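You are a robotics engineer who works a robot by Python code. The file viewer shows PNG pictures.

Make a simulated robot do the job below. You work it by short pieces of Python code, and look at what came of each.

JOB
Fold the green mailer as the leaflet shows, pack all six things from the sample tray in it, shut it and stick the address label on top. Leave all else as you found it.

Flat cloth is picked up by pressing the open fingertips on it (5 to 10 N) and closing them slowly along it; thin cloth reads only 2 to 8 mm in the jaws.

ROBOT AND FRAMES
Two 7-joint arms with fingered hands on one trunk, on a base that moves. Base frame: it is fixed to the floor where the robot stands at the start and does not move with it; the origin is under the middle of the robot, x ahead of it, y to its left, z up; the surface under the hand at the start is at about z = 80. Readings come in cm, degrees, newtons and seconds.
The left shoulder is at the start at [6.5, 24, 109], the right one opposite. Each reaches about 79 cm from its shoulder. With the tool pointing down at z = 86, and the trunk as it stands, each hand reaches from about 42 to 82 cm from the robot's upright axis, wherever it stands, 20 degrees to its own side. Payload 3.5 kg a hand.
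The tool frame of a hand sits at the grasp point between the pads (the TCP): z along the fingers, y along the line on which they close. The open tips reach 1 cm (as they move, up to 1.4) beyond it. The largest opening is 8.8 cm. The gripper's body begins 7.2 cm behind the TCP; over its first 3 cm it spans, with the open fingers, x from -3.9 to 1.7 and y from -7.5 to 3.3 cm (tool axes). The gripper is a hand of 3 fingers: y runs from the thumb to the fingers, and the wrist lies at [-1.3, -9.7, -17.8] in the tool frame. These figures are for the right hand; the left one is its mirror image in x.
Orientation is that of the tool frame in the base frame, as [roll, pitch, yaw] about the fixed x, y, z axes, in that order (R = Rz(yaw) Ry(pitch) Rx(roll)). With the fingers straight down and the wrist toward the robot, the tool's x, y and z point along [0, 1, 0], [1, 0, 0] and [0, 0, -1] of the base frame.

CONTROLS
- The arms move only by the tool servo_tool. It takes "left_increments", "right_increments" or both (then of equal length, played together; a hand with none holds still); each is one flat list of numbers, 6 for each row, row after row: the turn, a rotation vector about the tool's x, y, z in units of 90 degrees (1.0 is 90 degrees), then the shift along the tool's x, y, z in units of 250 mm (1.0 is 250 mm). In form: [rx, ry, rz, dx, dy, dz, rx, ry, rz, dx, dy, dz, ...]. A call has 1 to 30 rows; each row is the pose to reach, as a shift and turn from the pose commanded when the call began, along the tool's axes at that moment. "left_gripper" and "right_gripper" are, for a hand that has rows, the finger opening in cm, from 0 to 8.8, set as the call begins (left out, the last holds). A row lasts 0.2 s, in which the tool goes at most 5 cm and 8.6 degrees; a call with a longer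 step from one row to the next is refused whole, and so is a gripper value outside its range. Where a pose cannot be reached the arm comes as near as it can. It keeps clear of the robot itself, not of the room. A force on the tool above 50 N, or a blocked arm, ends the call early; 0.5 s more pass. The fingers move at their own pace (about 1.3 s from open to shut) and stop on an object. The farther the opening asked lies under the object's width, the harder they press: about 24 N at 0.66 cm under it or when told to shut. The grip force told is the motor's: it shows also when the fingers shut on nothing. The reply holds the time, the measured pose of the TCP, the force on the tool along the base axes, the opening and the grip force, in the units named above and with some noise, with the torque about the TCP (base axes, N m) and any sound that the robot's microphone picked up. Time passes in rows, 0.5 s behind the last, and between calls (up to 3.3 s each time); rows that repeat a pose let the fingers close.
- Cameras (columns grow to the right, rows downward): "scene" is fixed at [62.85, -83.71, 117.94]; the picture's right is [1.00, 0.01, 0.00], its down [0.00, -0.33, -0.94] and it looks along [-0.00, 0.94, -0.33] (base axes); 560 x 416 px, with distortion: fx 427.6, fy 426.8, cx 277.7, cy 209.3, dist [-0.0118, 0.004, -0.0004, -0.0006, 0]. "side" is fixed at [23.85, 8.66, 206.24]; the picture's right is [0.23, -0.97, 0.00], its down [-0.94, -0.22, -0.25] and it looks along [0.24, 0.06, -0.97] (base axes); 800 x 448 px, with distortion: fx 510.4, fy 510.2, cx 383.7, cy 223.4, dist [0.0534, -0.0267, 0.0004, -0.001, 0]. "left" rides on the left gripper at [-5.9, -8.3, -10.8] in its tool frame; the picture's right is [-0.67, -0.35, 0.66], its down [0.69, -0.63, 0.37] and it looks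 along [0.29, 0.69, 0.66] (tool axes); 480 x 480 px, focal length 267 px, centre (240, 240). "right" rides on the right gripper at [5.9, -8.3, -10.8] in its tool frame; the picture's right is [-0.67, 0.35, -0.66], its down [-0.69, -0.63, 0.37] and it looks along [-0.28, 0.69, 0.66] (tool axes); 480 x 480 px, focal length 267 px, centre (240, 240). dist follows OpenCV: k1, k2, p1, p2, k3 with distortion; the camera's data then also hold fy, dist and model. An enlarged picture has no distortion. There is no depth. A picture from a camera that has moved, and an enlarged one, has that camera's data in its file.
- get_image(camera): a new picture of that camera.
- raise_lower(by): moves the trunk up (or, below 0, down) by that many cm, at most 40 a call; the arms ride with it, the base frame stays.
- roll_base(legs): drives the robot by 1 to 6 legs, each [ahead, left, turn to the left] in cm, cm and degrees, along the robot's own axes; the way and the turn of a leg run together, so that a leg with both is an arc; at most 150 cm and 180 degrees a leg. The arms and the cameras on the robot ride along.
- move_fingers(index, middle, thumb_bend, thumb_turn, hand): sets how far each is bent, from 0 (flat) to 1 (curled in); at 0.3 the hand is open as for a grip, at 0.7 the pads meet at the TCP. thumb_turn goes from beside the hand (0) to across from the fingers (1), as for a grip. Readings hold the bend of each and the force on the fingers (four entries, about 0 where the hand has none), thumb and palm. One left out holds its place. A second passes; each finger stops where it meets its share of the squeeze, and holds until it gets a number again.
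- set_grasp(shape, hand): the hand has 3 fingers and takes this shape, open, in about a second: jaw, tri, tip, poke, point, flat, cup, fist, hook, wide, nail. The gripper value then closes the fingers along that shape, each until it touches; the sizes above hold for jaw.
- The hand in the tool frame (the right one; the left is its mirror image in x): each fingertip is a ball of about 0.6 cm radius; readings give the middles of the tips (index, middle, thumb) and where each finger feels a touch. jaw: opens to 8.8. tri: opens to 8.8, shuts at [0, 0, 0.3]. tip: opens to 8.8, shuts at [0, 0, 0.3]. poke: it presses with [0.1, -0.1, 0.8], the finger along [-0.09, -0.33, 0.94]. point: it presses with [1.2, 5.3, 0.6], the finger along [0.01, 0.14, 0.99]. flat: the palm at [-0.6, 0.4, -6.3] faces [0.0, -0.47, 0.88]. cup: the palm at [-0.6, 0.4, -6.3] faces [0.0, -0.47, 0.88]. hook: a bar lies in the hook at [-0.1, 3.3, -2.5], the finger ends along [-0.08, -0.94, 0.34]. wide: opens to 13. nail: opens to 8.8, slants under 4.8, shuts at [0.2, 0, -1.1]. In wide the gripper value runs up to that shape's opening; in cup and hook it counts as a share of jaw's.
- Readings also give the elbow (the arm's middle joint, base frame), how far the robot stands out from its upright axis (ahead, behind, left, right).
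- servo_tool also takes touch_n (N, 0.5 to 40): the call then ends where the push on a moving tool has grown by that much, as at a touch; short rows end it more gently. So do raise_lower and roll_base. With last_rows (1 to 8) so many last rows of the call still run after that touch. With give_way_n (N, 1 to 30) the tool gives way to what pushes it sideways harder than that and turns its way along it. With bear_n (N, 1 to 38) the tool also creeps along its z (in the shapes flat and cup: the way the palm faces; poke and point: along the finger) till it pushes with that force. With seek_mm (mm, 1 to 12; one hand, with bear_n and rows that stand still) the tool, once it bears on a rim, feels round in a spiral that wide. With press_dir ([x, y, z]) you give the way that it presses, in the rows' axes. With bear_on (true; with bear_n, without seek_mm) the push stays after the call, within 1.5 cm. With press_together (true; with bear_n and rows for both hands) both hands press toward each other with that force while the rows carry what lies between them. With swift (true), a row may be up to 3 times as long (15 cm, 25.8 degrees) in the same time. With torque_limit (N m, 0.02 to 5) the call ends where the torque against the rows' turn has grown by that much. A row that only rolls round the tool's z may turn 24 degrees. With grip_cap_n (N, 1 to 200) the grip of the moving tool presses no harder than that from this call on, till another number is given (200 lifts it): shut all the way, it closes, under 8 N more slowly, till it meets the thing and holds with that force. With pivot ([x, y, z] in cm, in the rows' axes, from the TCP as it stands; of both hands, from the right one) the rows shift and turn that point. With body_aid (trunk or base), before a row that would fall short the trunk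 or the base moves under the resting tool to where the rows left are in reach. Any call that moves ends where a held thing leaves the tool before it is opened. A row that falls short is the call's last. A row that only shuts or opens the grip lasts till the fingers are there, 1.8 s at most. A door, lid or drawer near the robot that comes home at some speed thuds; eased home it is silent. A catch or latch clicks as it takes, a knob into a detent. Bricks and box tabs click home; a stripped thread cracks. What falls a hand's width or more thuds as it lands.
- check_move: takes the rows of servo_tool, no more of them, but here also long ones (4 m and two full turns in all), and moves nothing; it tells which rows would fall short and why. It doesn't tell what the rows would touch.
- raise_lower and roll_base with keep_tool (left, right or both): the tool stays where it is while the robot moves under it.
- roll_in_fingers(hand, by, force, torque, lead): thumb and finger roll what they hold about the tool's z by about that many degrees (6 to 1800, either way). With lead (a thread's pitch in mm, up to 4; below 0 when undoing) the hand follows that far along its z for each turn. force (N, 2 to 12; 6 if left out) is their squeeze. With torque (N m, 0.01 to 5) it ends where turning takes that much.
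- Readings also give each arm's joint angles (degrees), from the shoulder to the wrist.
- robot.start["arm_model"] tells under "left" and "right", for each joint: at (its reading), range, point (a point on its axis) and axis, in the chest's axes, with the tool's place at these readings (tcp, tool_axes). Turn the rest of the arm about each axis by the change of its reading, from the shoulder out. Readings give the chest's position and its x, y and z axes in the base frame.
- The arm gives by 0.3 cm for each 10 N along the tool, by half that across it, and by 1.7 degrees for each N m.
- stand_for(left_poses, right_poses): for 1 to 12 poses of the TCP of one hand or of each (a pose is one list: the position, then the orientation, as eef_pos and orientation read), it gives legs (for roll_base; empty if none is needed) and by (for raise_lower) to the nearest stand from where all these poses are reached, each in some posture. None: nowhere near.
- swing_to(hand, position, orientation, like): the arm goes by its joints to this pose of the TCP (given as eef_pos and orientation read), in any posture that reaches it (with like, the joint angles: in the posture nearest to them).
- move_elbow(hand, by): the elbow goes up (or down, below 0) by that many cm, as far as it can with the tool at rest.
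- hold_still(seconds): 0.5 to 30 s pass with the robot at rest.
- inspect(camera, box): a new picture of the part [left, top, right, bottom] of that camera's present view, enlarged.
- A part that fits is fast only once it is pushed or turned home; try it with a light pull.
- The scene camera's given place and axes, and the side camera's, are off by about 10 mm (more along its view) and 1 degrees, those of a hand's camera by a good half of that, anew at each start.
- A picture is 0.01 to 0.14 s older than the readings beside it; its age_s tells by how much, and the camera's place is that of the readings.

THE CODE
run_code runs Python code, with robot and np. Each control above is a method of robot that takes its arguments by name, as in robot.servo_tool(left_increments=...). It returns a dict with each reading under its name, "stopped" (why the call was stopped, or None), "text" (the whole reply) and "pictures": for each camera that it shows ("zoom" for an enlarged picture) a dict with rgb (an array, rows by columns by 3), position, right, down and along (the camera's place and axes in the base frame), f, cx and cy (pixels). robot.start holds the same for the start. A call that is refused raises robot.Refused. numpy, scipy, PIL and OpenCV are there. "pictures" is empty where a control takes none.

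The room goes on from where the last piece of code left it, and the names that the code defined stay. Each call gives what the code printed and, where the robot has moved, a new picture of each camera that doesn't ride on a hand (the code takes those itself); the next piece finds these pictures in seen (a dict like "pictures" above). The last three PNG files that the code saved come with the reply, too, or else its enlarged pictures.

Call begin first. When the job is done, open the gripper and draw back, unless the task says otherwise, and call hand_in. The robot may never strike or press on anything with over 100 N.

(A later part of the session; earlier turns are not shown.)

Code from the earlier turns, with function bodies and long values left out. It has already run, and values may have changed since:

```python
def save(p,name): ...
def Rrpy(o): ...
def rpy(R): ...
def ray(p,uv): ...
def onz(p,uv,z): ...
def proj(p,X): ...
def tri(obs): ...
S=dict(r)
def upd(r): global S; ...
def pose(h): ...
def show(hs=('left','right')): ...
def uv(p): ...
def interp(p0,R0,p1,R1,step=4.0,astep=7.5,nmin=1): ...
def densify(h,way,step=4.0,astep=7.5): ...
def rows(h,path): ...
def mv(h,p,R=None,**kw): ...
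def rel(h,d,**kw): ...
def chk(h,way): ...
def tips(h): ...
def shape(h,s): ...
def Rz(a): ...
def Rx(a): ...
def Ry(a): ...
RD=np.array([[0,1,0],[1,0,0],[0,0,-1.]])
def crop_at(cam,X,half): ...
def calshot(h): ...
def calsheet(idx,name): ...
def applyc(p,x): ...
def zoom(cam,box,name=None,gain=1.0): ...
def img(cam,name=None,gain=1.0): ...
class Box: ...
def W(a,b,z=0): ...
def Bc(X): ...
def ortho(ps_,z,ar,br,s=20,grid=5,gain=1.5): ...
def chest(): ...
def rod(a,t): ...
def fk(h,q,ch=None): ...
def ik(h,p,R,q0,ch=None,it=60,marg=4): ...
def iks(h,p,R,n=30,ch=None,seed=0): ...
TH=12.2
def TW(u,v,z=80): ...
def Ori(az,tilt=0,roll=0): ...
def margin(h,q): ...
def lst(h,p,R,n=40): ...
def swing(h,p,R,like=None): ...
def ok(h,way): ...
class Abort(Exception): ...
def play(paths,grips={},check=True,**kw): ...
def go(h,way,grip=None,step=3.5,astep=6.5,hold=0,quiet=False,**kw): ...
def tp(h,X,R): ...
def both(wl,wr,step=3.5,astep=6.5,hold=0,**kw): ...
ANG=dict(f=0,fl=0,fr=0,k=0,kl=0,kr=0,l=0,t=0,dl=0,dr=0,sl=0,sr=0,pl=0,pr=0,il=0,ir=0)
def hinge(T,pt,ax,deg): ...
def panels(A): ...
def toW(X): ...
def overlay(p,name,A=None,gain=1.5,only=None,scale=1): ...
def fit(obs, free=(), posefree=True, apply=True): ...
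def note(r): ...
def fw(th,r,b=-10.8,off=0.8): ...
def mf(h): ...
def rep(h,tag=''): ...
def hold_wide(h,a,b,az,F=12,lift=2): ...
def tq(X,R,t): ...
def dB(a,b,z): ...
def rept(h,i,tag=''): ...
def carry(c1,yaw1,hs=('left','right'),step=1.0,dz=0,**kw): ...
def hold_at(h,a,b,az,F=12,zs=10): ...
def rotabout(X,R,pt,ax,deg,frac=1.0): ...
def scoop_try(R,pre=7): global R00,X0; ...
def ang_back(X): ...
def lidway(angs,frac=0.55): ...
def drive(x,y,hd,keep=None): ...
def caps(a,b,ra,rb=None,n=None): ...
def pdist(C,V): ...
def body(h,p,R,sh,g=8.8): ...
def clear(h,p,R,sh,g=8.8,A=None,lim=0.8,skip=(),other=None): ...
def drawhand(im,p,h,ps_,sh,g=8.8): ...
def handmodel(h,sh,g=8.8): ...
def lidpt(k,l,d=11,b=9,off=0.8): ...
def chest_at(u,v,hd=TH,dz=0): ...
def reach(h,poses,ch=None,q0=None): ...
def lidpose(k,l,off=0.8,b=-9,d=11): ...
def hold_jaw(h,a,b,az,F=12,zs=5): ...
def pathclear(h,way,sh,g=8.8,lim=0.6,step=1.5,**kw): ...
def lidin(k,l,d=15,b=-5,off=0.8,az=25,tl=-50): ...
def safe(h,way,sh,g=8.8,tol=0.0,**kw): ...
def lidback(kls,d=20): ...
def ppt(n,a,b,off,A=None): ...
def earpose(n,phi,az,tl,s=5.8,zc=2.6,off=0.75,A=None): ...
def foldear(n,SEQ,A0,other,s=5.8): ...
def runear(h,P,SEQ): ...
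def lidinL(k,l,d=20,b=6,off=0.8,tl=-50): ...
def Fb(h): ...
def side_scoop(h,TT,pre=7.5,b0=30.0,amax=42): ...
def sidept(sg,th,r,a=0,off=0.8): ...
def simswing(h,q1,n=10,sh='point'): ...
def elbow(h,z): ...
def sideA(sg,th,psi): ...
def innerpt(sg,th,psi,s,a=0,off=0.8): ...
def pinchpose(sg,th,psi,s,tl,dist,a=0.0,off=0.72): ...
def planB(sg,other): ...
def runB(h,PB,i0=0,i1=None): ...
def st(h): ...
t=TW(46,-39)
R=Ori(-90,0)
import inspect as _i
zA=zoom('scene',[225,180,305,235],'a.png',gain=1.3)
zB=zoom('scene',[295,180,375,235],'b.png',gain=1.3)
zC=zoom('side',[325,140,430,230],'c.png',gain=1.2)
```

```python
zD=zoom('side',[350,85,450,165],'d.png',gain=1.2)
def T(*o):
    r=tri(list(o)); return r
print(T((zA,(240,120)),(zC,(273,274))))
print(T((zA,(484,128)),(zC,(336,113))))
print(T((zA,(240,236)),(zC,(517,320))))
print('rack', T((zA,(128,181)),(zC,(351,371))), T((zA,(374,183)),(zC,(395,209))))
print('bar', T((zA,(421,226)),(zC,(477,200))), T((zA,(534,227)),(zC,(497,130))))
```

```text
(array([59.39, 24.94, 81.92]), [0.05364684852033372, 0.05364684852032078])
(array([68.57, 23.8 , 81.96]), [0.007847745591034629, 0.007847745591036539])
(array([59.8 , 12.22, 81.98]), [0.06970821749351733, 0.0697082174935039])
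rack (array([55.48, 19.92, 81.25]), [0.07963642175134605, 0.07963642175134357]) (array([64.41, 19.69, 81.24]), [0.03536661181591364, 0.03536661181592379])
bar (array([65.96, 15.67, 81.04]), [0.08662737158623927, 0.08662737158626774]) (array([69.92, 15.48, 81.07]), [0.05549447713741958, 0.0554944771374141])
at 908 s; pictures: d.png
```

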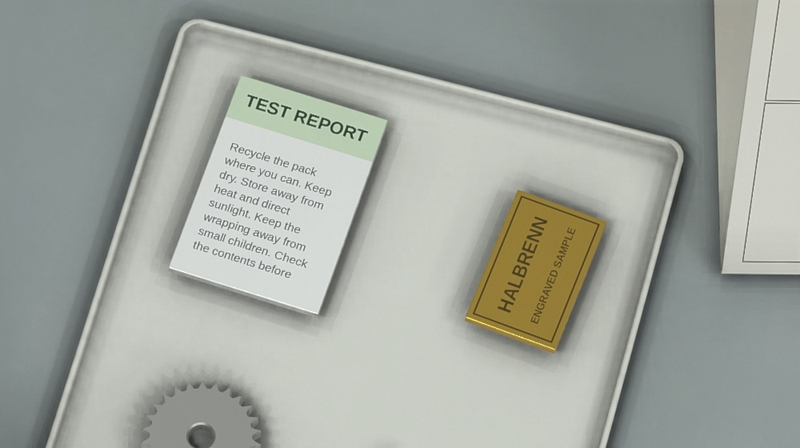

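```python
np.set_printoptions(precision=2,suppress=True)
rep=[T((zB,(196,107)),(zD,(169,268))),T((zB,(197,169)),(zD,(320,313))),T((zB,(487,178)),(zD,(388,120))),T((zB,(480,116)),(zD,(241,76)))]
pl=[T((zB,(259,233)),(zD,(465,317))),T((zB,(255,279)),(zD,(555,349))),T((zB,(471,289)),(zD,(607,222))),T((zB,(465,243)),(zD,(520,190)))]
for r in rep: print('rep',r)
for r in pl: print('pl',r)
for nm,c,e in [('yel',(273,274),[(228,274),(320,274),(273,231),(273,319)]),('grey',(336,113),[(284,113),(389,113),(336,63),(336,166)]),('blk',(517,320),[(467,320),(568,320),(517,272),(517,370)])]:
    C=onz(zC,c,81.95); print(nm,C,[round(np.linalg.norm(onz(zC,q,81.95)-C),2) for q in e])
print('rack',[onz(zC,q,81.25) for q in [(351,371),(372,374),(383,374),(395,209),(415,212),(424,218)]])
# thickness: vertical edges in the scene pictures
def zof(p,xy,px):
    zs=np.arange(79,84,0.01); d=[abs(proj(p,np.array([xy[0],xy[1],z]))[1]-px) for z in zs]; return zs[int(np.argmin(d))]
print('rep bottom',zof(zB,rep[1][0],180),'plate bottom',zof(zB,pl[1][0],292))
print('rack bottom',zof(zA,(55.45,18.5),217),'bar bottom',zof(zA,(65.9,14.9),251))
print('yel bottom',zof(zA,(59.39,24.94-2.4),158),zof(zA,(59.39,24.94-2.4),138))
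print('grey bottom',zof(zA,(68.57,23.8-2.8),170),zof(zA,(68.57,23.8-2.8),150))
print('blk bottom',zof(zA,(59.8,12.22-2.6),281),zof(zA,(59.8,12.22-2.6),260))
```

```text
rep (array([76.46, 27.24, 81.64]), [0.042873737214771265, 0.042873737214735155])
rep (array([75.76, 19.84, 81.7 ]), [0.014251509916301548, 0.014251509916304165])
rep (array([86.08, 18.88, 81.67]), [0.027574703809627548, 0.027574703809659977])
rep (array([87.07, 26.22, 81.51]), [0.1979540563285984, 0.19795405632857577])
pl (array([77.13, 13.21, 81.67]), [0.018196702694589163, 0.01819670269459177])
pl (array([76.47,  8.79, 81.72]), [0.007938937113920047, 0.007938937113906742])
pl (array([83.29,  7.7 , 81.76]), [0.020484589990928014, 0.020484589990887214])
pl (array([83.95, 12.02, 81.74]), [0.004874358746407481, 0.004874358746362955])
yel [59.33 24.92 81.95] [np.float64(2.3), np.float64(2.41), np.float64(2.31), np.float64(2.4)]
grey [68.57 23.8  81.95] [np.float64(2.71), np.float64(2.76), np.float64(2.78), np.float64(2.91)]
blk [59.74 12.21 81.95] [np.float64(2.55), np.float64(2.6), np.float64(2.56), np.float64(2.64)]
rack [array([55.4 , 19.91, 81.25]), array([55.49, 18.83, 81.25]), array([55.61, 18.28, 81.25]), array([64.37, 19.68, 81.25]), array([64.44, 18.64, 81.25]), array([64.23, 18.11, 81.25])]
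Traceback (most recent call last):
  File "code126", line 12, in <module>
    print('rep bottom',zof(zB,rep[1][0],180),'plate bottom',zof(zB,pl[1][0],292))
                       ~~~^^^^^^^^^^^^^^^^^^
  File "code126", line 11, in zof
    zs=np.arange(79,84,0.01); d=[abs(proj(p,np.array([xy[0],xy[1],z]))[1]-px) for z in zs]; return zs[int(np.argmin(d))]
                                     ~~~~~~~~~~~~~~~~~~~~~~~~~~~~~~~~~^^^
IndexError: index 1 is out of bounds for axis 0 with size 1
at 908 s; pictures: none, as the robot has not moved
```

```python
def zof(p,xy,px):
    zs=np.arange(79,84,0.01); d=[abs(np.ravel(proj(p,np.array([xy[0],xy[1],z])))[1]-px) for z in zs]; return round(zs[int(np.argmin(d))],2)
print('rep bottom',zof(zB,rep[1][0],180),'plate bottom',zof(zB,pl[1][0],292))
print('rack bottom',zof(zA,(55.45,18.3),217),'bar bottom',zof(zA,(65.9,14.9),251))
print('yel bottom',zof(zA,(59.39,24.94-2.4),158),zof(zA,(59.39,24.94-2.4),138))
print('grey bottom',zof(zA,(68.57,23.8-2.8),170),zof(zA,(68.57,23.8-2.8),150))
print('blk bottom',zof(zA,(59.8,12.22-2.6),281),zof(zA,(59.8,12.22-2.6),260))
print('riser', [onz(zB,q,80.3) for q in [(237,192),(444,196),(274,305),(417,307)]], [onz(zA,q,80.3) for q in [(218,172),(288,172),(474,175),(537,175),(192,287),(265,287)]])
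print('tray rim', T((zA,(107,90)),(zC,(133,352))))
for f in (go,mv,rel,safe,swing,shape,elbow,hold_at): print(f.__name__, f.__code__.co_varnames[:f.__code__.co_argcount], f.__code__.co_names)
```

```text
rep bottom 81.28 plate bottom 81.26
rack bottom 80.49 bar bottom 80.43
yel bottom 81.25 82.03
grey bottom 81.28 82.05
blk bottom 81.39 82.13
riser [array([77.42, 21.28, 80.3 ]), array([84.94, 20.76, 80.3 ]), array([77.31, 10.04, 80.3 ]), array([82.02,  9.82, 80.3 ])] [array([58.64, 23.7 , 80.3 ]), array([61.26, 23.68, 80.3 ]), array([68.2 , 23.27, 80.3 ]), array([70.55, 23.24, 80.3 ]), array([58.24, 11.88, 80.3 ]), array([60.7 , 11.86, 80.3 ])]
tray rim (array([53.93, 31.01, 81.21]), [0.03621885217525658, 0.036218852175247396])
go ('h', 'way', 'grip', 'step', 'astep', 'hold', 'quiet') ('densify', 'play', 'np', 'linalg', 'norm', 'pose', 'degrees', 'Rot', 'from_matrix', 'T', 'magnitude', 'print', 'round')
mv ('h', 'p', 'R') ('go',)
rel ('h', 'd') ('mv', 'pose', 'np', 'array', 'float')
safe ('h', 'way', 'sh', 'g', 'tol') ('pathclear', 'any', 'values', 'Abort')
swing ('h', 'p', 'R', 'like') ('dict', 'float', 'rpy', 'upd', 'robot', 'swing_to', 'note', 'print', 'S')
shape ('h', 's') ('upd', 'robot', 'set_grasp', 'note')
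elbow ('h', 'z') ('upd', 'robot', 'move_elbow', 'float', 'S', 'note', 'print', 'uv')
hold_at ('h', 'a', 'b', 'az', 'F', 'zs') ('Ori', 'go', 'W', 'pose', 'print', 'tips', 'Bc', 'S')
at 908 s; pictures: none, as the robot has not moved
```

```python
OBJ=dict(yel=dict(c=np.array([59.36,24.93,81.58]),w=4.7),grey=dict(c=np.array([68.57,23.8,81.6]),w=5.6),blk=dict(c=np.array([59.77,12.22,81.62]),w=5.2),
 rack=dict(c=np.array([59.92,19.03,80.85]),w=1.55,yaw=-1.4),rep=dict(c=np.array([81.3,23.05,81.47]),w=7.45,yaw=-5.4),plate=dict(c=np.array([80.21,10.43,81.49]),w=4.42,yaw=-9.5))
for k,o in OBJ.items(): print(k,uv(o['c']))
p,R=pose('right'); pl_,Rl=pose('left')
go('right',[(p+[0,0,2],R)],step=1.0,quiet=True)
go('right',[(p+[0,0,15],R)])
go('left',[(pl_+dB(0,6,6) if False else W(-2,18,17),Rl)])
show(); print({k:S[k] for k in S if 'chest' in k or 'base' in k or 'stand' in k})
```

```text
yel [67.7 25.1]
grey [70.75 33.86]
blk [80.21 22.81]
rack [73.59 24.4 ]
rep [74.18 46.15]
plate [86.28 42.41]
left p [35.03, 64.93, 96.96] o [-179.7, -0.2, 14.2] F [-0.2, 0.4, -0.4] w 3.95 ff [0.1, 0.0, 0.1, 0.1, 0.1, 0.0] elb [8.07, 79.5, 102.75]
right p [42.29, 44.21, 94.38] o [178.8, -0.2, 149.5] F [0.7, -1.1, -0.4] w 12.96 ff [0.0, 0.1, 0.0, 0.1, 0.1, 0.0] elb [32.9, 6.76, 106.19]
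{'stands out': [62.0, 24.9, 52.5, 37.9], 'chest position': [-7.56, 30.13, 109.63], 'chest axes': [[0.9548, 0.2142, -0.2063], [-0.2191, 0.9757, -0.0009], [0.2011, 0.046, 0.9785]]}
at 912 s; pictures: scene, side
```

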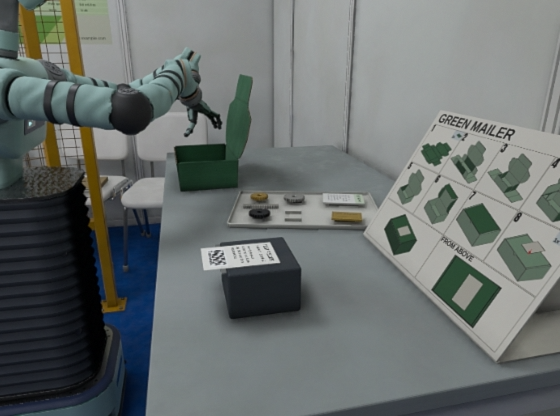

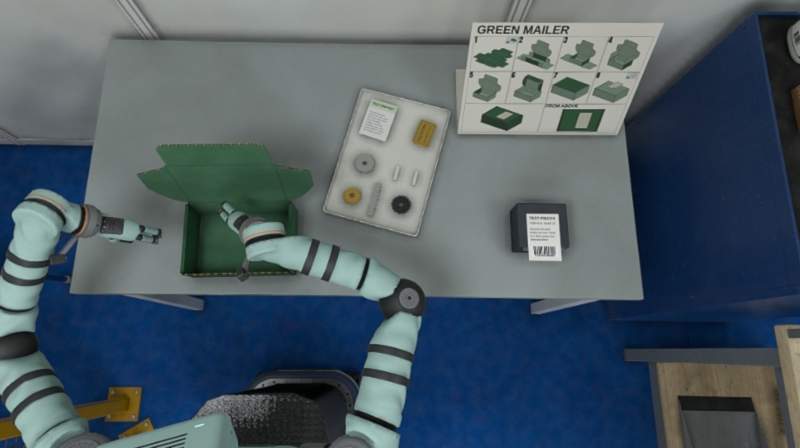

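```python
def PO(p,R): return [float(x) for x in p]+[float(x) for x in rpy(R)]
def Rd(az): return Rz(az)@RD
for nm,az in [('rep',84.6),('rep',-5.4),('plate',80.5),('plate',-9.5),('grey',30),('blk',30),('rack',88.6)]:
    c=OBJ[nm]['c']+[0,0,0.7]
    r=robot.stand_for(right_poses=[PO(c,Rd(az)),PO(c+[0,0,14],Rd(az))])
    print(nm,az,{k:v for k,v in r.items() if k in('legs','by')} if isinstance(r,dict) else r, r.get('text','')[:300] if isinstance(r,dict) else '')
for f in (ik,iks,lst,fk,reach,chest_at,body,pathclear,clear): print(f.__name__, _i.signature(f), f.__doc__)
print({k:S[k] for k in S if k not in ('text','pictures')})
```

```text
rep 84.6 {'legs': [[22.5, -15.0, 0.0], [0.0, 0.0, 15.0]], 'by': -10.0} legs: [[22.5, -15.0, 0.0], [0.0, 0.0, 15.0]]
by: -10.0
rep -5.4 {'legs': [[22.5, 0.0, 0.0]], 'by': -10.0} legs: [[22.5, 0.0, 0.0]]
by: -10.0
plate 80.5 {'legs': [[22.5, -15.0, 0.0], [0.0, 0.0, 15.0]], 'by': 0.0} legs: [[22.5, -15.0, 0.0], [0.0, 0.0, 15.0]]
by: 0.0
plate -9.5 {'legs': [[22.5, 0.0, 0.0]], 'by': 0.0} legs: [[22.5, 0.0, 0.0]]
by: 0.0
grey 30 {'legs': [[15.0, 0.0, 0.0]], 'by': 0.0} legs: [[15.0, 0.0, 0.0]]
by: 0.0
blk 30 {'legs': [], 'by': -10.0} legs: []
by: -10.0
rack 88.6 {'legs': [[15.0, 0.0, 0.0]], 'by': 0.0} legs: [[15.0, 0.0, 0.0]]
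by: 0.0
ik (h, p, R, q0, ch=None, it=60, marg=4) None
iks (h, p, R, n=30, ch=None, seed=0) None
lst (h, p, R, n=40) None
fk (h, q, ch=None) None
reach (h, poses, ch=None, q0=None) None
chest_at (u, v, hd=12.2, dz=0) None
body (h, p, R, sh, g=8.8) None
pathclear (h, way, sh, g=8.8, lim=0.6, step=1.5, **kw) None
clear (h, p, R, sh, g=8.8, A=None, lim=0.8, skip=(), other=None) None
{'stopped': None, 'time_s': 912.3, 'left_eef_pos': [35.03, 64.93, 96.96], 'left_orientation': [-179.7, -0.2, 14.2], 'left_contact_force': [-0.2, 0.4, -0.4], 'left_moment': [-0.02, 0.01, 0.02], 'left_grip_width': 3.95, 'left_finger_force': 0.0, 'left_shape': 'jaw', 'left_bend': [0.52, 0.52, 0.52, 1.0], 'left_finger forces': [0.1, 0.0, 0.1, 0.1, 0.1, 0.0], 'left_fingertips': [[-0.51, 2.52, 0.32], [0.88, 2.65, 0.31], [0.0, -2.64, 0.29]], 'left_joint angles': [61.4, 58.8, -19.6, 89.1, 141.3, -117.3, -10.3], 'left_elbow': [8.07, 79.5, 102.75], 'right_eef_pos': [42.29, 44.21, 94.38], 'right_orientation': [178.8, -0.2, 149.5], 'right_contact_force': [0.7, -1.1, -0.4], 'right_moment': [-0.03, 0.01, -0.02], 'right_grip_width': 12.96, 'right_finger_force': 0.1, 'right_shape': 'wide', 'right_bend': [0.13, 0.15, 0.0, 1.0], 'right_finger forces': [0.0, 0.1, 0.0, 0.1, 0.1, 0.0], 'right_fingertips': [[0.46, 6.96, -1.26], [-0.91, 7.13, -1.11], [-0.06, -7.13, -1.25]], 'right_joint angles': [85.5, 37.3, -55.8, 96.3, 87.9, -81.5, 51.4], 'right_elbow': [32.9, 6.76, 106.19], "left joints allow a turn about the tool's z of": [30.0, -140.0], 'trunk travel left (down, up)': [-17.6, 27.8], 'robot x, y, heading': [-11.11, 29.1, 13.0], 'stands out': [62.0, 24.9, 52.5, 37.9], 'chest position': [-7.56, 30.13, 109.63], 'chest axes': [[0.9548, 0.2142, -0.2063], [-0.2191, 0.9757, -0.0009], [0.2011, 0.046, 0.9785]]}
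at 912 s; pictures: scene, side
```

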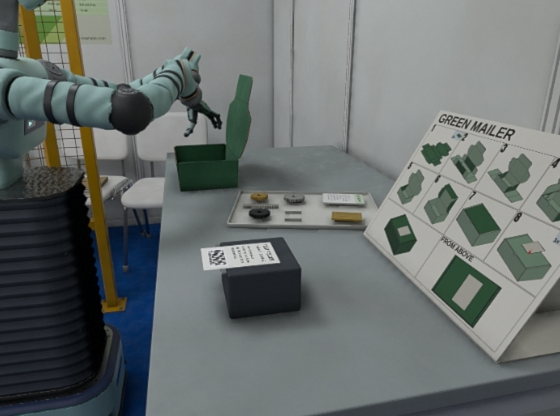

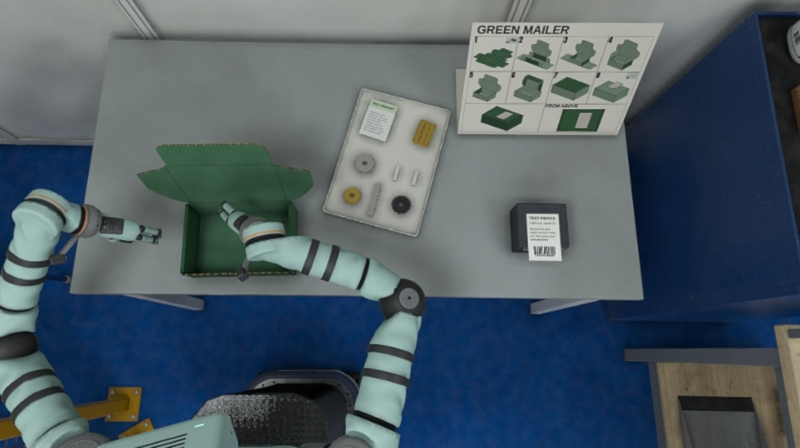

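```python
p,R=pose('right'); pl_,Rl=pose('left')
both([(TW(20,2,112),Rl)],[(TW(56,6,112),Ori(45,0))])
t=TW(58,-42); drive(t[0],t[1],TH)
show()
def chest():
    c=np.array(S['chest position']); ax=np.array(S['chest axes']); rb=S['robot x, y, heading']
    print('robot uv',uv(np.array([rb[0],rb[1],0])),rb[2],'chest uv',uv(c),'z',c[2],'pitch',round(np.degrees(np.arcsin(-ax[0][2])),1),'travel',S['trunk travel left (down, up)'],S['stands out'])
chest()
upd(robot.raise_lower(by=-8)); chest(); show()
print(S['left_joint angles'],S['right_joint angles'])
```

```text
Traceback (most recent call last):
  File "code130", line 2, in <module>
    both([(TW(20,2,112),Rl)],[(TW(56,6,112),Ori(45,0))])
    ~~~~^^^^^^^^^^^^^^^^^^^^^^^^^^^^^^^^^^^^^^^^^^^^^^^^
  File "code26", line 19, in both
    return play({'left':L+[L[-1]]*hold,'right':Rr_+[Rr_[-1]]*hold},**kw)
  File "code22", line 9, in play
    if 'fall short' in t: raise Abort('of %d: '%len(idx)+t.split('fingertips')[0])
                          ^^^^^^^^^^^^^^^^^^^^^^^^^^^^^^^^^^^^^^^^^^^^^^^^^^^^^^^^
Abort: of 7: left hand would fall short: row 6, 7 (row 6: joint 5 at its end (1 is at the shoulder); short by 0.4 cm and 0.0 degrees; another posture of the arm reaches the last pose; with body_aid the robot looks for a place from which the rows are in reach)
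left
at 912 s; pictures: scene, side
```

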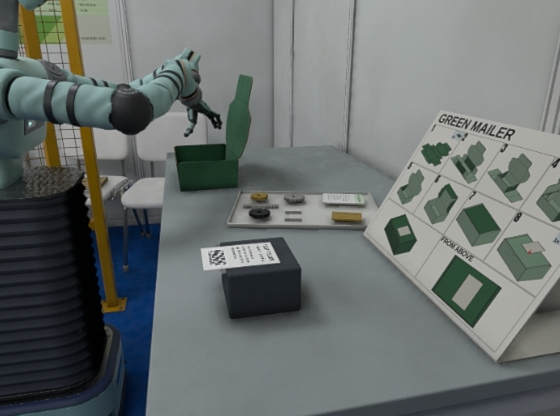

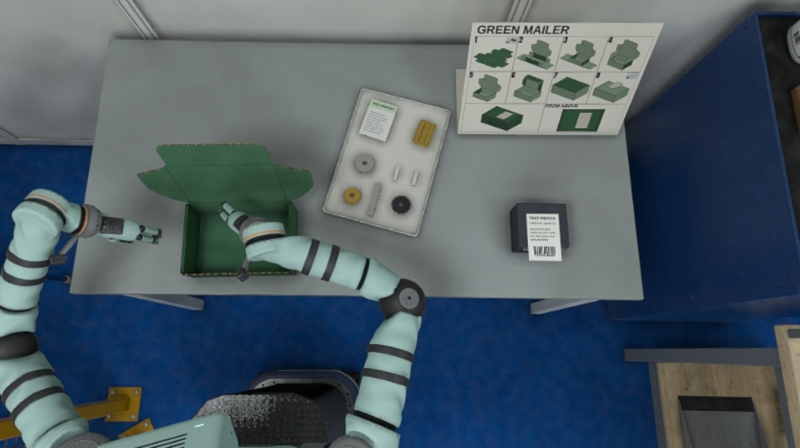

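```python
def chest():
    c=np.array(S['chest position']); ax=np.array(S['chest axes']); rb=S['robot x, y, heading']
    print('robot uv',uv(np.array([rb[0],rb[1],0])),rb[2],'chest uv',uv(c),'z',c[2],'pitch',round(np.degrees(np.arcsin(-ax[0][2])),1),'travel',S['trunk travel left (down, up)'],S['stands out'])
both([(TW(10,8,109),Ori(-10,-35))],[(TW(58,8,109),Ori(35,-20))])
print(S['left_joint angles'],S['right_joint angles'])
t=TW(58,-42); drive(t[0],t[1],TH)
show(); chest()
upd(robot.raise_lower(by=-8)); chest(); show()
print(S['left_joint angles'],S['right_joint angles'])
```

```text
[20.4, 66.2, 30.3, 124.8, 83.8, -79.4, 43.7] [81.8, 69.1, -37.8, 125.0, 91.9, -77.6, 63.7]
[-7.92, 20.47, 12.8] None
left p [33.18, 68.8, 109.09] o [145.1, 0.1, 94.5] F [0.5, 0.6, 0.4] w 3.95 ff [0.0, 0.0, 0.1, 0.0, 0.0, 0.1] elb [-5.65, 73.99, 98.39]
right p [43.18, 21.63, 108.98] o [160.2, 0.0, 139.6] F [-1.2, 0.0, -0.5] w 12.96 ff [0.0, 0.1, 0.0, 0.1, 0.0, 0.1] elb [30.86, -17.24, 112.09]
robot uv [ 57.84 -41.6 ] 12.8 chest uv [ 57.84 -38.49] z 109.67 pitch 11.9 travel [-17.6, 27.9] [57.1, 24.5, 59.1, 52.3]
robot uv [ 57.82 -41.6 ] 12.8 chest uv [ 57.78 -34.93] z 100.76 pitch 19.2 travel [-9.6, 35.9] [57.0, 24.5, 60.9, 53.2]
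left p [33.04, 68.8, 101.22] o [145.1, 0.1, 94.7] F [-1.5, 1.2, -0.5] w 3.95 ff [0.1, 0.1, 0.1, 0.0, 0.0, 0.0] elb [-8.89, 75.42, 95.48]
right p [43.05, 21.75, 101.12] o [160.2, 0.2, 139.4] F [-1.5, 0.0, 0.5] w 12.96 ff [0.0, 0.0, 0.1, 0.1, 0.0, 0.1] elb [33.27, -17.98, 105.78]
[1.5, 78.7, 49.1, 129.1, 86.6, -65.4, 47.2] [94.5, 77.4, -40.1, 131.7, 95.8, -77.1, 69.9]
at 919 s; pictures: scene, side
```

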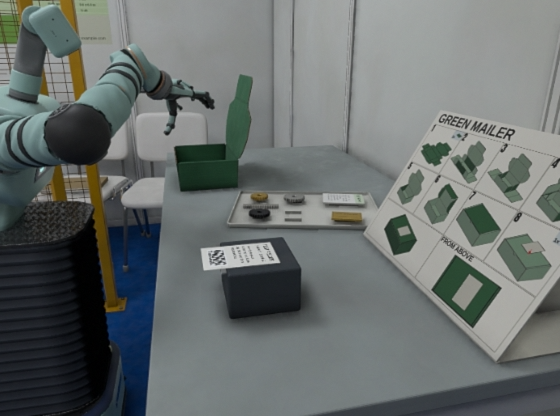

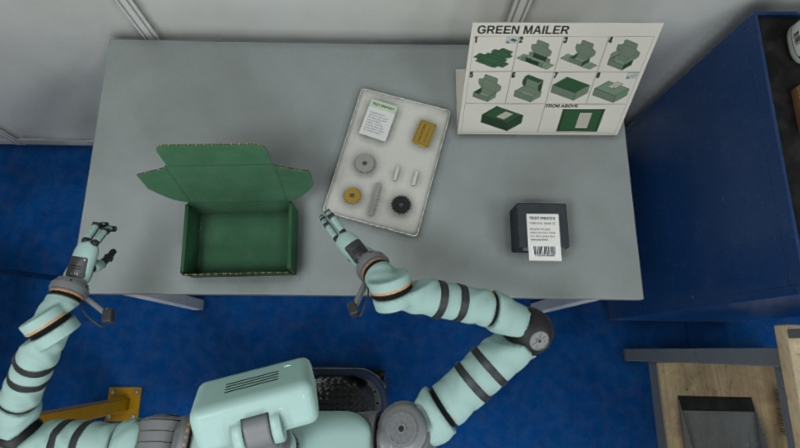

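```python
print(chest_at(57.82,-41.6,12.8)); print(S['chest position'],S['chest axes'])
am=robot.start['arm_model']['right']
print(am if not isinstance(am,dict) else {k:am[k] for k in am})
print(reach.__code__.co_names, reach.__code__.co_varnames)
print(reach('right',[(TW(60,10,100),Ori(40,0))]))
```

```text
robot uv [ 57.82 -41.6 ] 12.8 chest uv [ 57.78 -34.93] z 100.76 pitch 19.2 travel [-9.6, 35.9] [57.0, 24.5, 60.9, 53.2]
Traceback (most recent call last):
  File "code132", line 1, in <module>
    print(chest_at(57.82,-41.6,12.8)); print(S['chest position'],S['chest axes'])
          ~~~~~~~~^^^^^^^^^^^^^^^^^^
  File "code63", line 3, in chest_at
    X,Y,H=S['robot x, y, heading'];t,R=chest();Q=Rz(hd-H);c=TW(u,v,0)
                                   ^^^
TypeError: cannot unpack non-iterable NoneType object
at 919 s; pictures: none, as the robot has not moved
```

```python
cinfo=chest
def chest(): return np.array(S['chest position'],float), np.array(S['chest axes'],float).T
for h in ('left','right'):
    r=fk(h,np.array(S[h+'_joint angles'])); print(r[0],pose(h)[0], len(r))
print(chest_at(57.82,-41.6,12.8))
am=robot.start['arm_model']['right']
print(am)
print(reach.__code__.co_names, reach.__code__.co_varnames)
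print(reach('right',[(TW(60,10,100),Ori(40,0))]))
```

```text
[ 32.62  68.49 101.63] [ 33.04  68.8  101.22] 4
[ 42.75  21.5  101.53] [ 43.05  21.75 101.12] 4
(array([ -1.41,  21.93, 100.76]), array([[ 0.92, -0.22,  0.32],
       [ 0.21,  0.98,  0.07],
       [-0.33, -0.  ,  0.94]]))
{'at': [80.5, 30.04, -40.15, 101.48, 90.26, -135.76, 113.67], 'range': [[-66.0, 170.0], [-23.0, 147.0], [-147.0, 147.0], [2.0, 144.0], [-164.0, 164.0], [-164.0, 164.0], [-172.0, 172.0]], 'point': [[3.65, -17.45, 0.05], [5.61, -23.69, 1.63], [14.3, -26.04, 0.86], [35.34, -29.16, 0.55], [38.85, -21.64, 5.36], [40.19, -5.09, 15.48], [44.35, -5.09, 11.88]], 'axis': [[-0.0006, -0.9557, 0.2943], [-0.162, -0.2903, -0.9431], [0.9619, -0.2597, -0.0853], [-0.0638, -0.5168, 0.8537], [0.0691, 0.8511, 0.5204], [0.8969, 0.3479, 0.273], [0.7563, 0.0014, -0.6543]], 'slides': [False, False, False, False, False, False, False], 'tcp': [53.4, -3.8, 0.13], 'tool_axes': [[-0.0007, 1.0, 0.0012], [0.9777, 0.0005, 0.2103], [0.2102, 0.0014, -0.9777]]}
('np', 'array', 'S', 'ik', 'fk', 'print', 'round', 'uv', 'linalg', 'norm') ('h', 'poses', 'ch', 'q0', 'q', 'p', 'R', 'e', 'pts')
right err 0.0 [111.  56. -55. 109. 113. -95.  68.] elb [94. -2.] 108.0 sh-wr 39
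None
at 919 s; pictures: none, as the robot has not moved
```

```python
def chest2(u,v,hd,dt=0):
    t,R=chest_at(u,v,hd)
    f=np.array([np.cos(np.radians(hd)),np.sin(np.radians(hd)),0])
    return t+f*(-dt*0.45)+np.array([0,0,dt*1.11]), R@Ry(-dt*0.91)
def Rg(az,lean=0): return Rz(az)@RD@Ry(lean)
print(Rg(84.6,10)[:,2], Rg(84.6,-10)[:,2])
q0=np.array(S['right_joint angles'])
r=ik('right',TW(60,10,100),Ori(40,0),q0); print(r)
```

```text
[-0.17  0.02 -0.98] [ 0.17 -0.02 -0.98]
(array([110.89,  55.56, -54.55, 109.16, 113.33, -94.78,  68.22]), np.float64(0.0010279611235234683))
at 919 s; pictures: none, as the robot has not moved
```

```python
def shw(p,R,ch):
    r=fk('right',q0,ch); pts=r[-1] if np.shape(r[-1])[0]==7 else r[2]
    return r
r=fk('right',q0); print([np.shape(x) for x in r]); print(r[2],r[3])
cands=[(54,-29,12.2,0),(54,-29,22,0),(58,-29,12.2,-6),(54,-29,12.2,-6),(58,-29,22,-6),(58,-31,22,-6),(62,-29,22,0),(62,-29,22,-6)]
P={'rep':(OBJ['rep']['c']+[0,0,0.7],Rg(84.6,0)),'rep10':(OBJ['rep']['c']+[0,0,0.7],Rg(84.6,-10)),'pl':(OBJ['plate']['c']+[0,0,0.7],Rg(80.5,0)),'plL':(OBJ['plate']['c']+[0,0,0.7],Rg(-9.5,0)),
 'box':(W(1.8,5,1.3),Ori(90,0)),'boxup':(W(0,3,14),Ori(90,0)),'box2':(W(-3,-4,1.3),Ori(90,0))}
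for c in cands:
    ch=chest2(*c); out=[]
    for k,(p,R) in P.items():
        q,e=ik('right',p,R,np.array([90,45,-45,80,95,-90,60.]),ch,it=120)
        out.append('%s %.1f(j4 %d)'%(k,e,q[3]))
    print(c,' '.join(out))
```

```text
[(3,), (3, 3), (7, 3), (7, 3)]
[[  5.79   5.67  99.62]
 [  9.61   0.28 100.9 ]
 [ 16.2   -5.81 101.95]
 [ 33.17 -18.06 105.77]
 [ 35.16  -9.44 109.49]
 [ 33.78   9.18 114.92]
 [ 36.79  12.67 111.92]] [[ 0.3  -0.91  0.28]
 [-0.17 -0.34 -0.93]
 [ 0.73 -0.67  0.12]
 [-0.4  -0.28  0.87]
 [-0.07  0.96  0.28]
 [ 0.79  0.46  0.41]
 [ 0.55  0.64 -0.54]]
(54, -29, 12.2, 0) rep 2.1(j4 6) rep10 0.0(j4 31) pl 0.2(j4 10) plL 0.0(j4 75) box 0.0(j4 90) boxup 0.0(j4 95) box2 0.0(j4 116)
(54, -29, 22, 0) rep 0.0(j4 35) rep10 0.0(j4 55) pl 0.0(j4 43) plL 0.0(j4 86) box 0.0(j4 103) boxup 0.0(j4 107) box2 0.0(j4 126)
(58, -29, 12.2, -6) rep 0.0(j4 27) rep10 0.0(j4 50) pl 0.0(j4 48) plL 0.0(j4 85) box 0.0(j4 87) boxup 0.0(j4 86) box2 0.0(j4 114)
(54, -29, 12.2, -6) rep 0.0(j4 23) rep10 0.0(j4 49) pl 0.0(j4 40) plL 0.0(j4 83) box 0.0(j4 96) boxup 0.0(j4 94) box2 0.0(j4 120)
(58, -29, 22, -6) rep 0.0(j4 53) rep10 0.0(j4 67) pl 0.0(j4 61) plL 0.0(j4 95) box 0.0(j4 100) boxup 0.0(j4 99) box2 0.0(j4 125)
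(58, -31, 22, -6) rep 0.0(j4 41) rep10 0.0(j4 58) pl 0.0(j4 52) plL 0.0(j4 89) box 0.0(j4 97) boxup 0.0(j4 95) box2 0.0(j4 121)
(62, -29, 22, 0) rep 0.0(j4 40) rep10 0.0(j4 57) pl 0.0(j4 57) plL 0.0(j4 89) box 0.0(j4 86) boxup 0.0(j4 91) box2 0.0(j4 113)
(62, -29, 22, -6) rep 0.0(j4 55) rep10 0.0(j4 68) pl 0.0(j4 66) plL 0.0(j4 96) box 0.0(j4 91) boxup 0.0(j4 90) box2 0.0(j4 118)
at 919 s; pictures: none, as the robot has not moved
```

```python
z1=zoom('side',[250,340,450,448],'a.png',gain=2.5)
z2=zoom('scene',[0,150,240,400],'b.png',gain=2.5)
ps=img('side')
for z in (70,75,80,85):
    print(z,[uv(onz(ps,q,z)) for q in [(385,385),(375,374),(340,370),(388,400)]])
```

```text
70 [array([ 76.72, -21.68]), array([ 74.13, -19.04]), array([ 65.15, -18.15]), array([ 77.52, -25.26])]
75 [array([ 76.68, -21.36]), array([ 74.18, -18.82]), array([ 65.53, -17.96]), array([ 77.45, -24.81])]
80 [array([ 76.63, -21.05]), array([ 74.23, -18.6 ]), array([ 65.91, -17.77]), array([ 77.38, -24.36])]
85 [array([ 76.59, -20.73]), array([ 74.29, -18.38]), array([ 66.29, -17.59]), array([ 77.3 , -23.91])]
at 919 s; pictures: a.png, b.png
```

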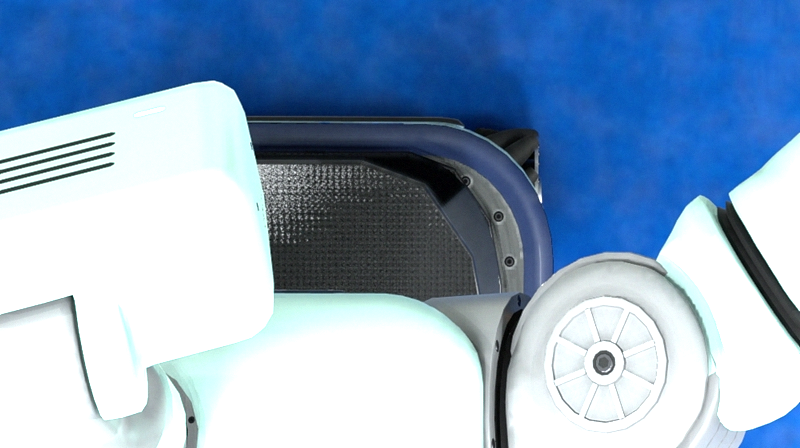

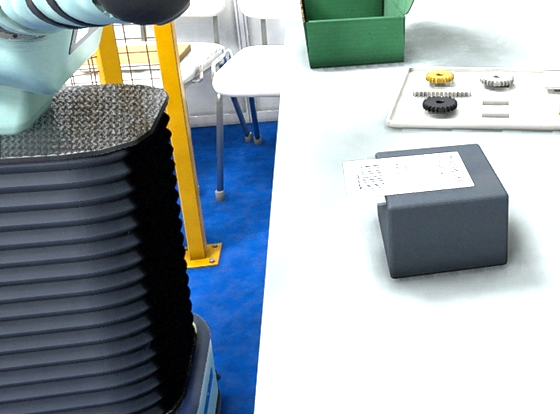

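```python
shape('right','jaw')
both([(TW(10,9,107),Ori(-10,-35))],[(TW(84,12,107),Ori(40,-15))])
t=TW(60,-31); drive(t[0],t[1],22)
cinfo()
upd(robot.raise_lower(by=-5)); cinfo(); show()
print(S['left_joint angles'],S['right_joint angles'],uv(pose('left')[0]),uv(pose('right')[0]),uv(np.array(S['right_elbow'])),uv(np.array(S['left_elbow'])))
```

```text
[2.19, 20.74, 21.6] None
robot uv [ 59.72 -31.66] 21.6 chest uv [ 58.89 -24.23] z 100.79 pitch 19.2 travel [-9.8, 35.6] [59.1, 25.1, 60.3, 57.5]
robot uv [ 59.72 -31.66] 21.6 chest uv [ 58.42 -21.53] z 94.43 pitch 25.0 travel [-4.8, 40.6] [59.0, 25.1, 60.4, 57.9]
left p [32.22, 83.51, 102.04] o [144.7, 0.0, 103.7] F [0.5, 0.6, 0.1] w 3.95 ff [0.0, 0.0, 0.0, 0.1, 0.0, 0.0] elb [-5.05, 75.6, 90.81]
right p [62.13, 15.76, 102.27] o [165.0, 0.2, 153.7] F [-0.2, -0.5, -0.1] w 8.36 ff [0.1, 0.0, 0.1, 0.0, 0.0, 0.0] elb [44.46, -18.05, 101.41]
[-0.8, 80.9, 71.3, 110.2, 111.1, -74.5, 27.3] [82.2, 100.7, -16.3, 108.9, 138.8, -81.4, 24.8] [ 4.71 10.95] [77.25 25.87] [106.56   1.45] [  4.57 -27.15]
at 925 s; pictures: scene, side
```

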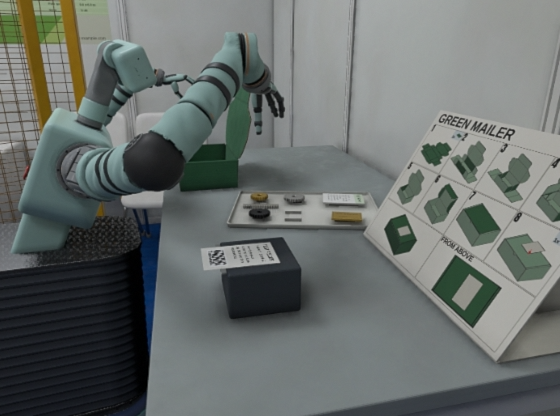

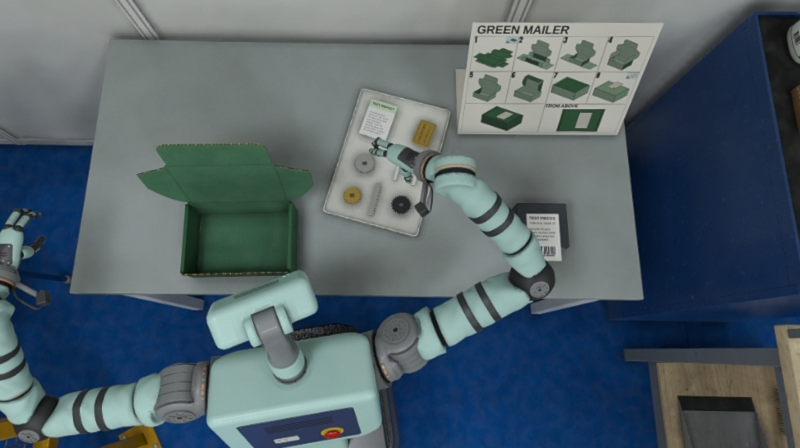

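```python
ps=img('side'); pc=img('scene')
for nm,a,b in [('leaf BL',(457,133),(363,235)),('leaf TL',(472,22),(441,111)),('leaf BR',(617,135),(497,361)),('label near L',(529,260),(201,248))]:
    r=T((ps,a),(pc,b)); print(nm,uv(r[0]),r[0][2],r[1])
c=OBJ['rep']['c']
R=Rg(84.6,0)
reach('right',[(c+[0,0,12],R),(c+[0,0,0.7],R)])
print(ok('right',[(c+[0,0,12],R),(c+[0,0,0.7],R)]))
```

```text
leaf BL [95.03 42.96] 80.42898702177148 [0.16000591882785414, 0.1600059188278326]
leaf TL [94.88 58.05] 106.23511720389496 [0.14889749635435234, 0.1488974963543625]
leaf BR [136.94  42.72] 80.97789650820332 [0.0020451633571160113, 0.0020451633571022722]
label near L [110.12   8.  ] 87.81035617341546 [0.1252912502485814, 0.1252912502485897]
right err 0.0 [ 116.   48.  -36.   26.  127. -118.  -16.] elb [85. 18.] 101.0 sh-wr 59
right err 0.0 [  97.   52.  -33.   45.  123. -104.  -19.] elb [89. 17.] 92.0 sh-wr 56
True
at 925 s; pictures: scene, side
```

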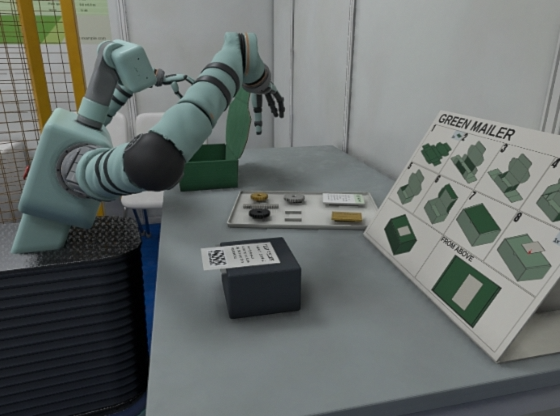

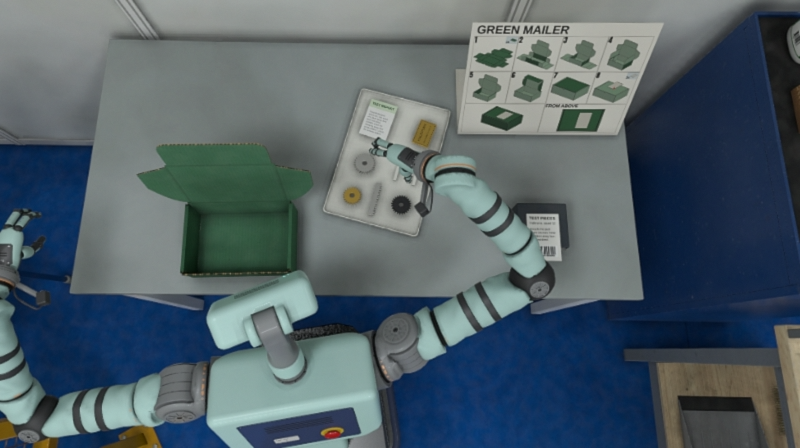

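```python
c=OBJ['rep']['c']; R=Rg(84.6,0)
go('right',[(c+[-3,0,10],R),(c+[0,0,4],R)],grip=8.8,hold=2)
print(S['right_fingertips'],S['right_grip_width'],uv(np.array(S['right_elbow'])),S['right_elbow'][2],S['right_joint angles'])
print(tips('right'))
zoom('scene',[285,150,385,235],'a.png',gain=1.3); zoom('side',[340,70,460,170],'b.png',gain=1.2); pr=img('right','c.png')
```

```text
[[0.6, 4.95, 0.23], [-0.88, 5.0, 0.28], [-0.02, -5.01, 0.13]] 8.36 [89.02 17.42] 94.62 [101.2, 53.1, -34.4, 43.9, 126.2, -107.1, -16.5]
[[81.35 28.07 85.24]
 [82.83 27.99 85.19]
 [81.03 18.1  85.32]]
at 927 s; pictures: scene, side, a.png, b.png, c.png
```

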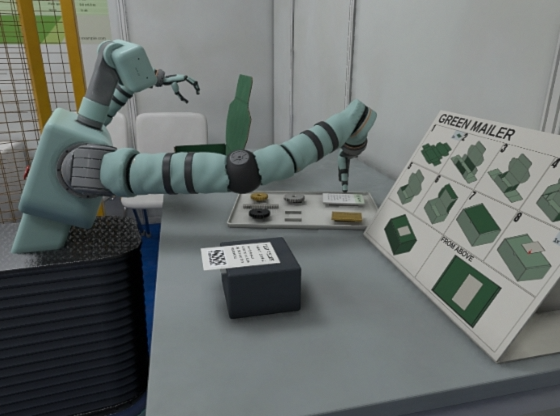

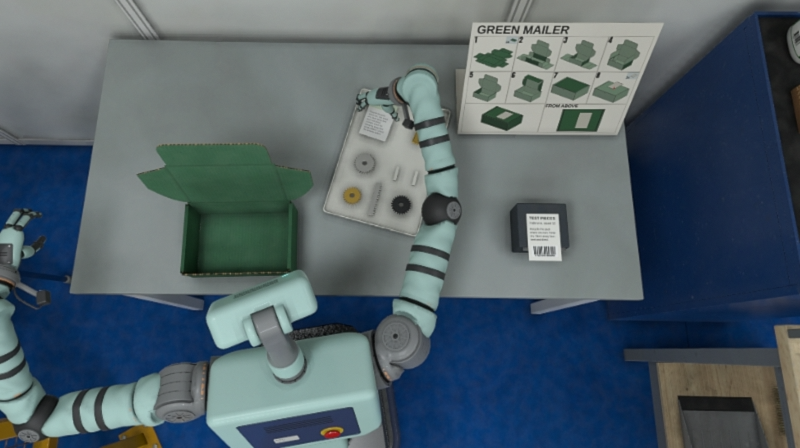

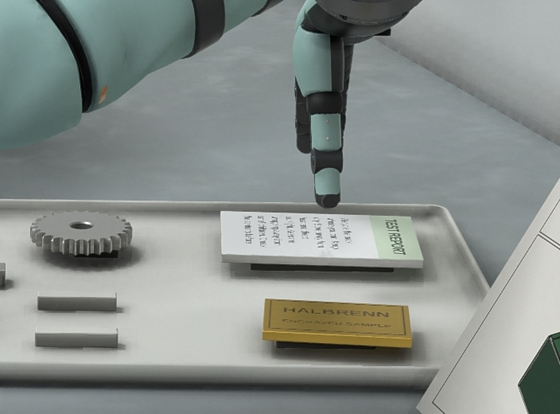

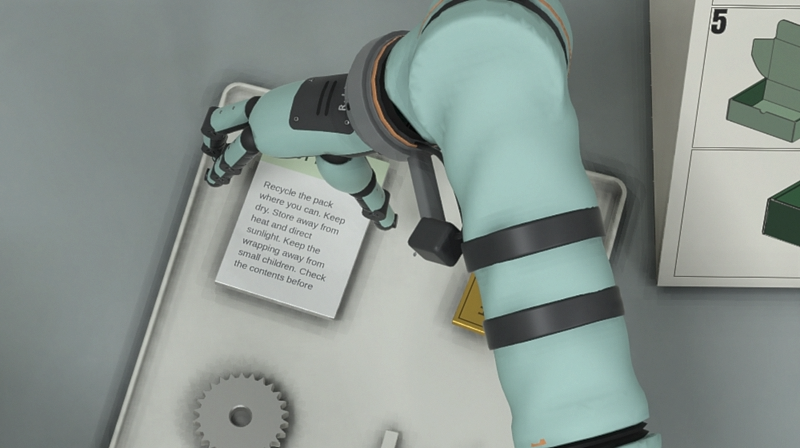

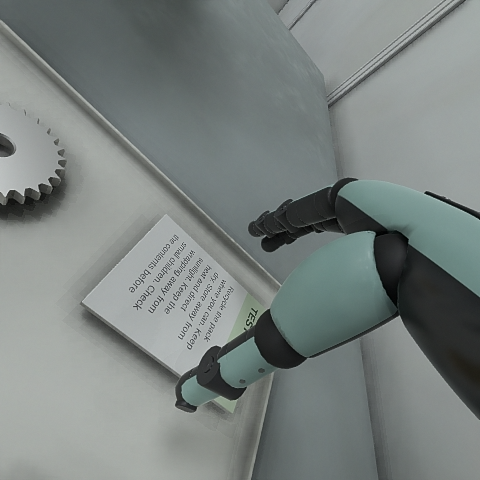

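```python
def pick(nm,R,z,op,cap=8,dxy=(0,0),lift=3):
    h='right'; c=OBJ[nm]['c']; p=np.array([c[0]+dxy[0],c[1]+dxy[1],z])
    go(h,[(p+[0,0,1.5],R)],grip=op,quiet=True)
    go(h,[(p,R)],step=0.8,touch_n=4,hold=1,quiet=True); print('down',pose(h)[0],S['stopped'],S['right_contact_force'])
    if S['stopped']: raise Abort('touch on the way down')
    go(h,[(p,R)],grip=0,grip_cap_n=cap,hold=6,quiet=True)
    print('closed',S['right_grip_width'],S['right_finger_force'],S['right_finger forces'],S['right_contact_force'],S['right_fingertips'],S['stopped'])
    go(h,[(p+[0,0,lift],R)],step=0.8,hold=2,quiet=True)
    print('lifted',pose(h)[0],S['right_grip_width'],S['right_finger forces'],S['right_contact_force'],S['stopped'])
pick('rep',Rg(84.6,0),81.68,8.8,cap=8)
zoom('scene',[285,150,385,235],'a.png',gain=1.3); pr=img('right','c.png')
```

```text
down [81.27 23.07 81.72] None [0.6, -0.2, -0.2]
closed 6.82 7.1 [5.5, 2.1, 0.0, 0.0, 7.6, 0.0] [-1.2, 0.9, -0.5] [[0.54, 4.16, 0.34], [-0.91, 4.34, 0.27], [-0.04, -4.02, 0.24]] None
lifted [81.25 23.16 84.76] 6.82 [5.4, 2.1, 0.0, 0.1, 7.5, 0.0] [0.3, 0.5, -0.6] None
at 932 s; pictures: scene, side, a.png, c.png
```

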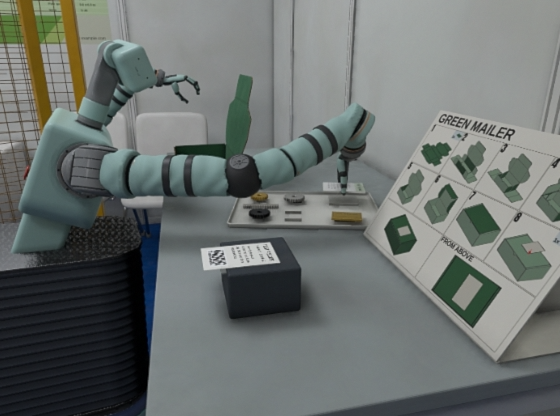

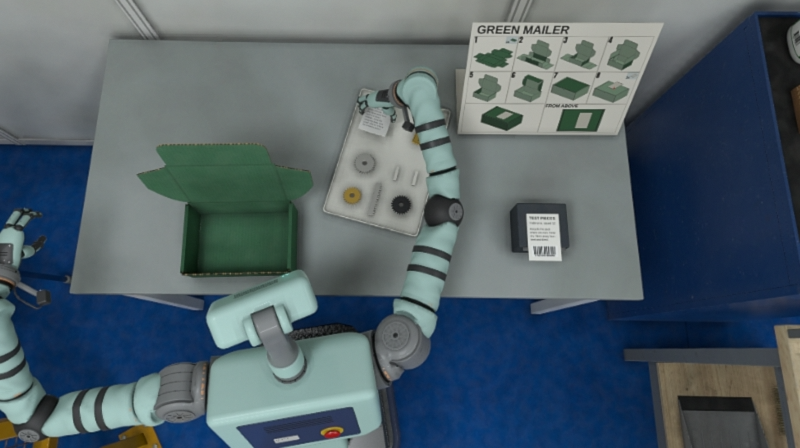

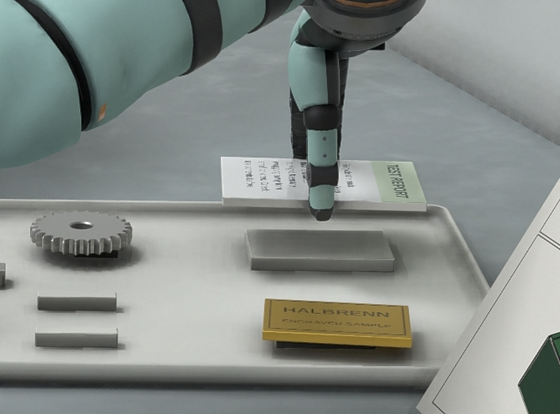

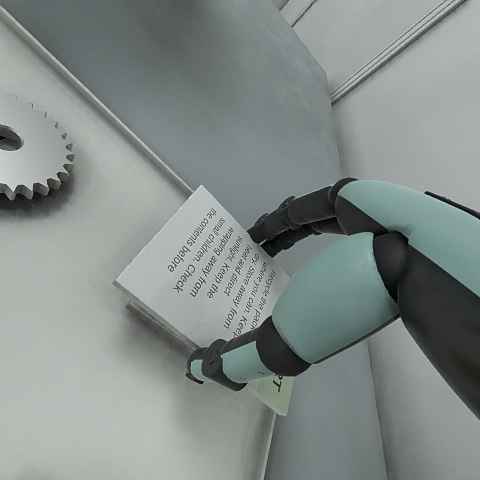

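```python
c=OBJ['rep']['c']; R=Rg(84.6,0); Rb=Ori(90,0)
way=[(c+[-4,0,10],R),(W(-1,-28,12),Ori(80,0)),(W(-1,-10,12),Rb),(W(1.0,4.6,11.5),Rb)]
print(pathclear('right',way+[(W(1.3,4.6,1.2),Rb)],'jaw',7.8))
reach('right',way+[(W(1.3,4.6,1.2),Rb)])
print(ok('right',way+[(W(1.3,4.6,1.2),Rb)]))
```

```text
pathclear {('index', 'base'): (0.0, 54), ('middle', 'base'): (0.0, 54), ('thumb', 'base'): (0.1, 54), ('index', 'table'): (0.3, 54), ('middle', 'table'): (0.3, 54)}
{('index', 'base'): (0.0, 54), ('middle', 'base'): (0.0, 54), ('thumb', 'base'): (0.1, 54), ('index', 'table'): (0.3, 54), ('middle', 'table'): (0.3, 54)}
right err 0.0 [ 102.   59.  -34.   58.  132. -112.   -2.] elb [92. 17.] 96.0 sh-wr 54
right err 0.0 [ 83.  88. -18. 132. 145. -90.  26.] elb [105.   7.] 98.0 sh-wr 29
right err 0.0 [109.  50. -43. 118. 127. -94.  41.] elb [86. 18.] 97.0 sh-wr 35
right err 0.0 [117.  25. -51.  90. 115. -92.  37.] elb [73. 18.] 98.0 sh-wr 45
right err 0.0 [105.  23. -55.  96. 101. -86.  34.] elb [74. 18.] 90.0 sh-wr 44
True
at 932 s; pictures: scene, side
```

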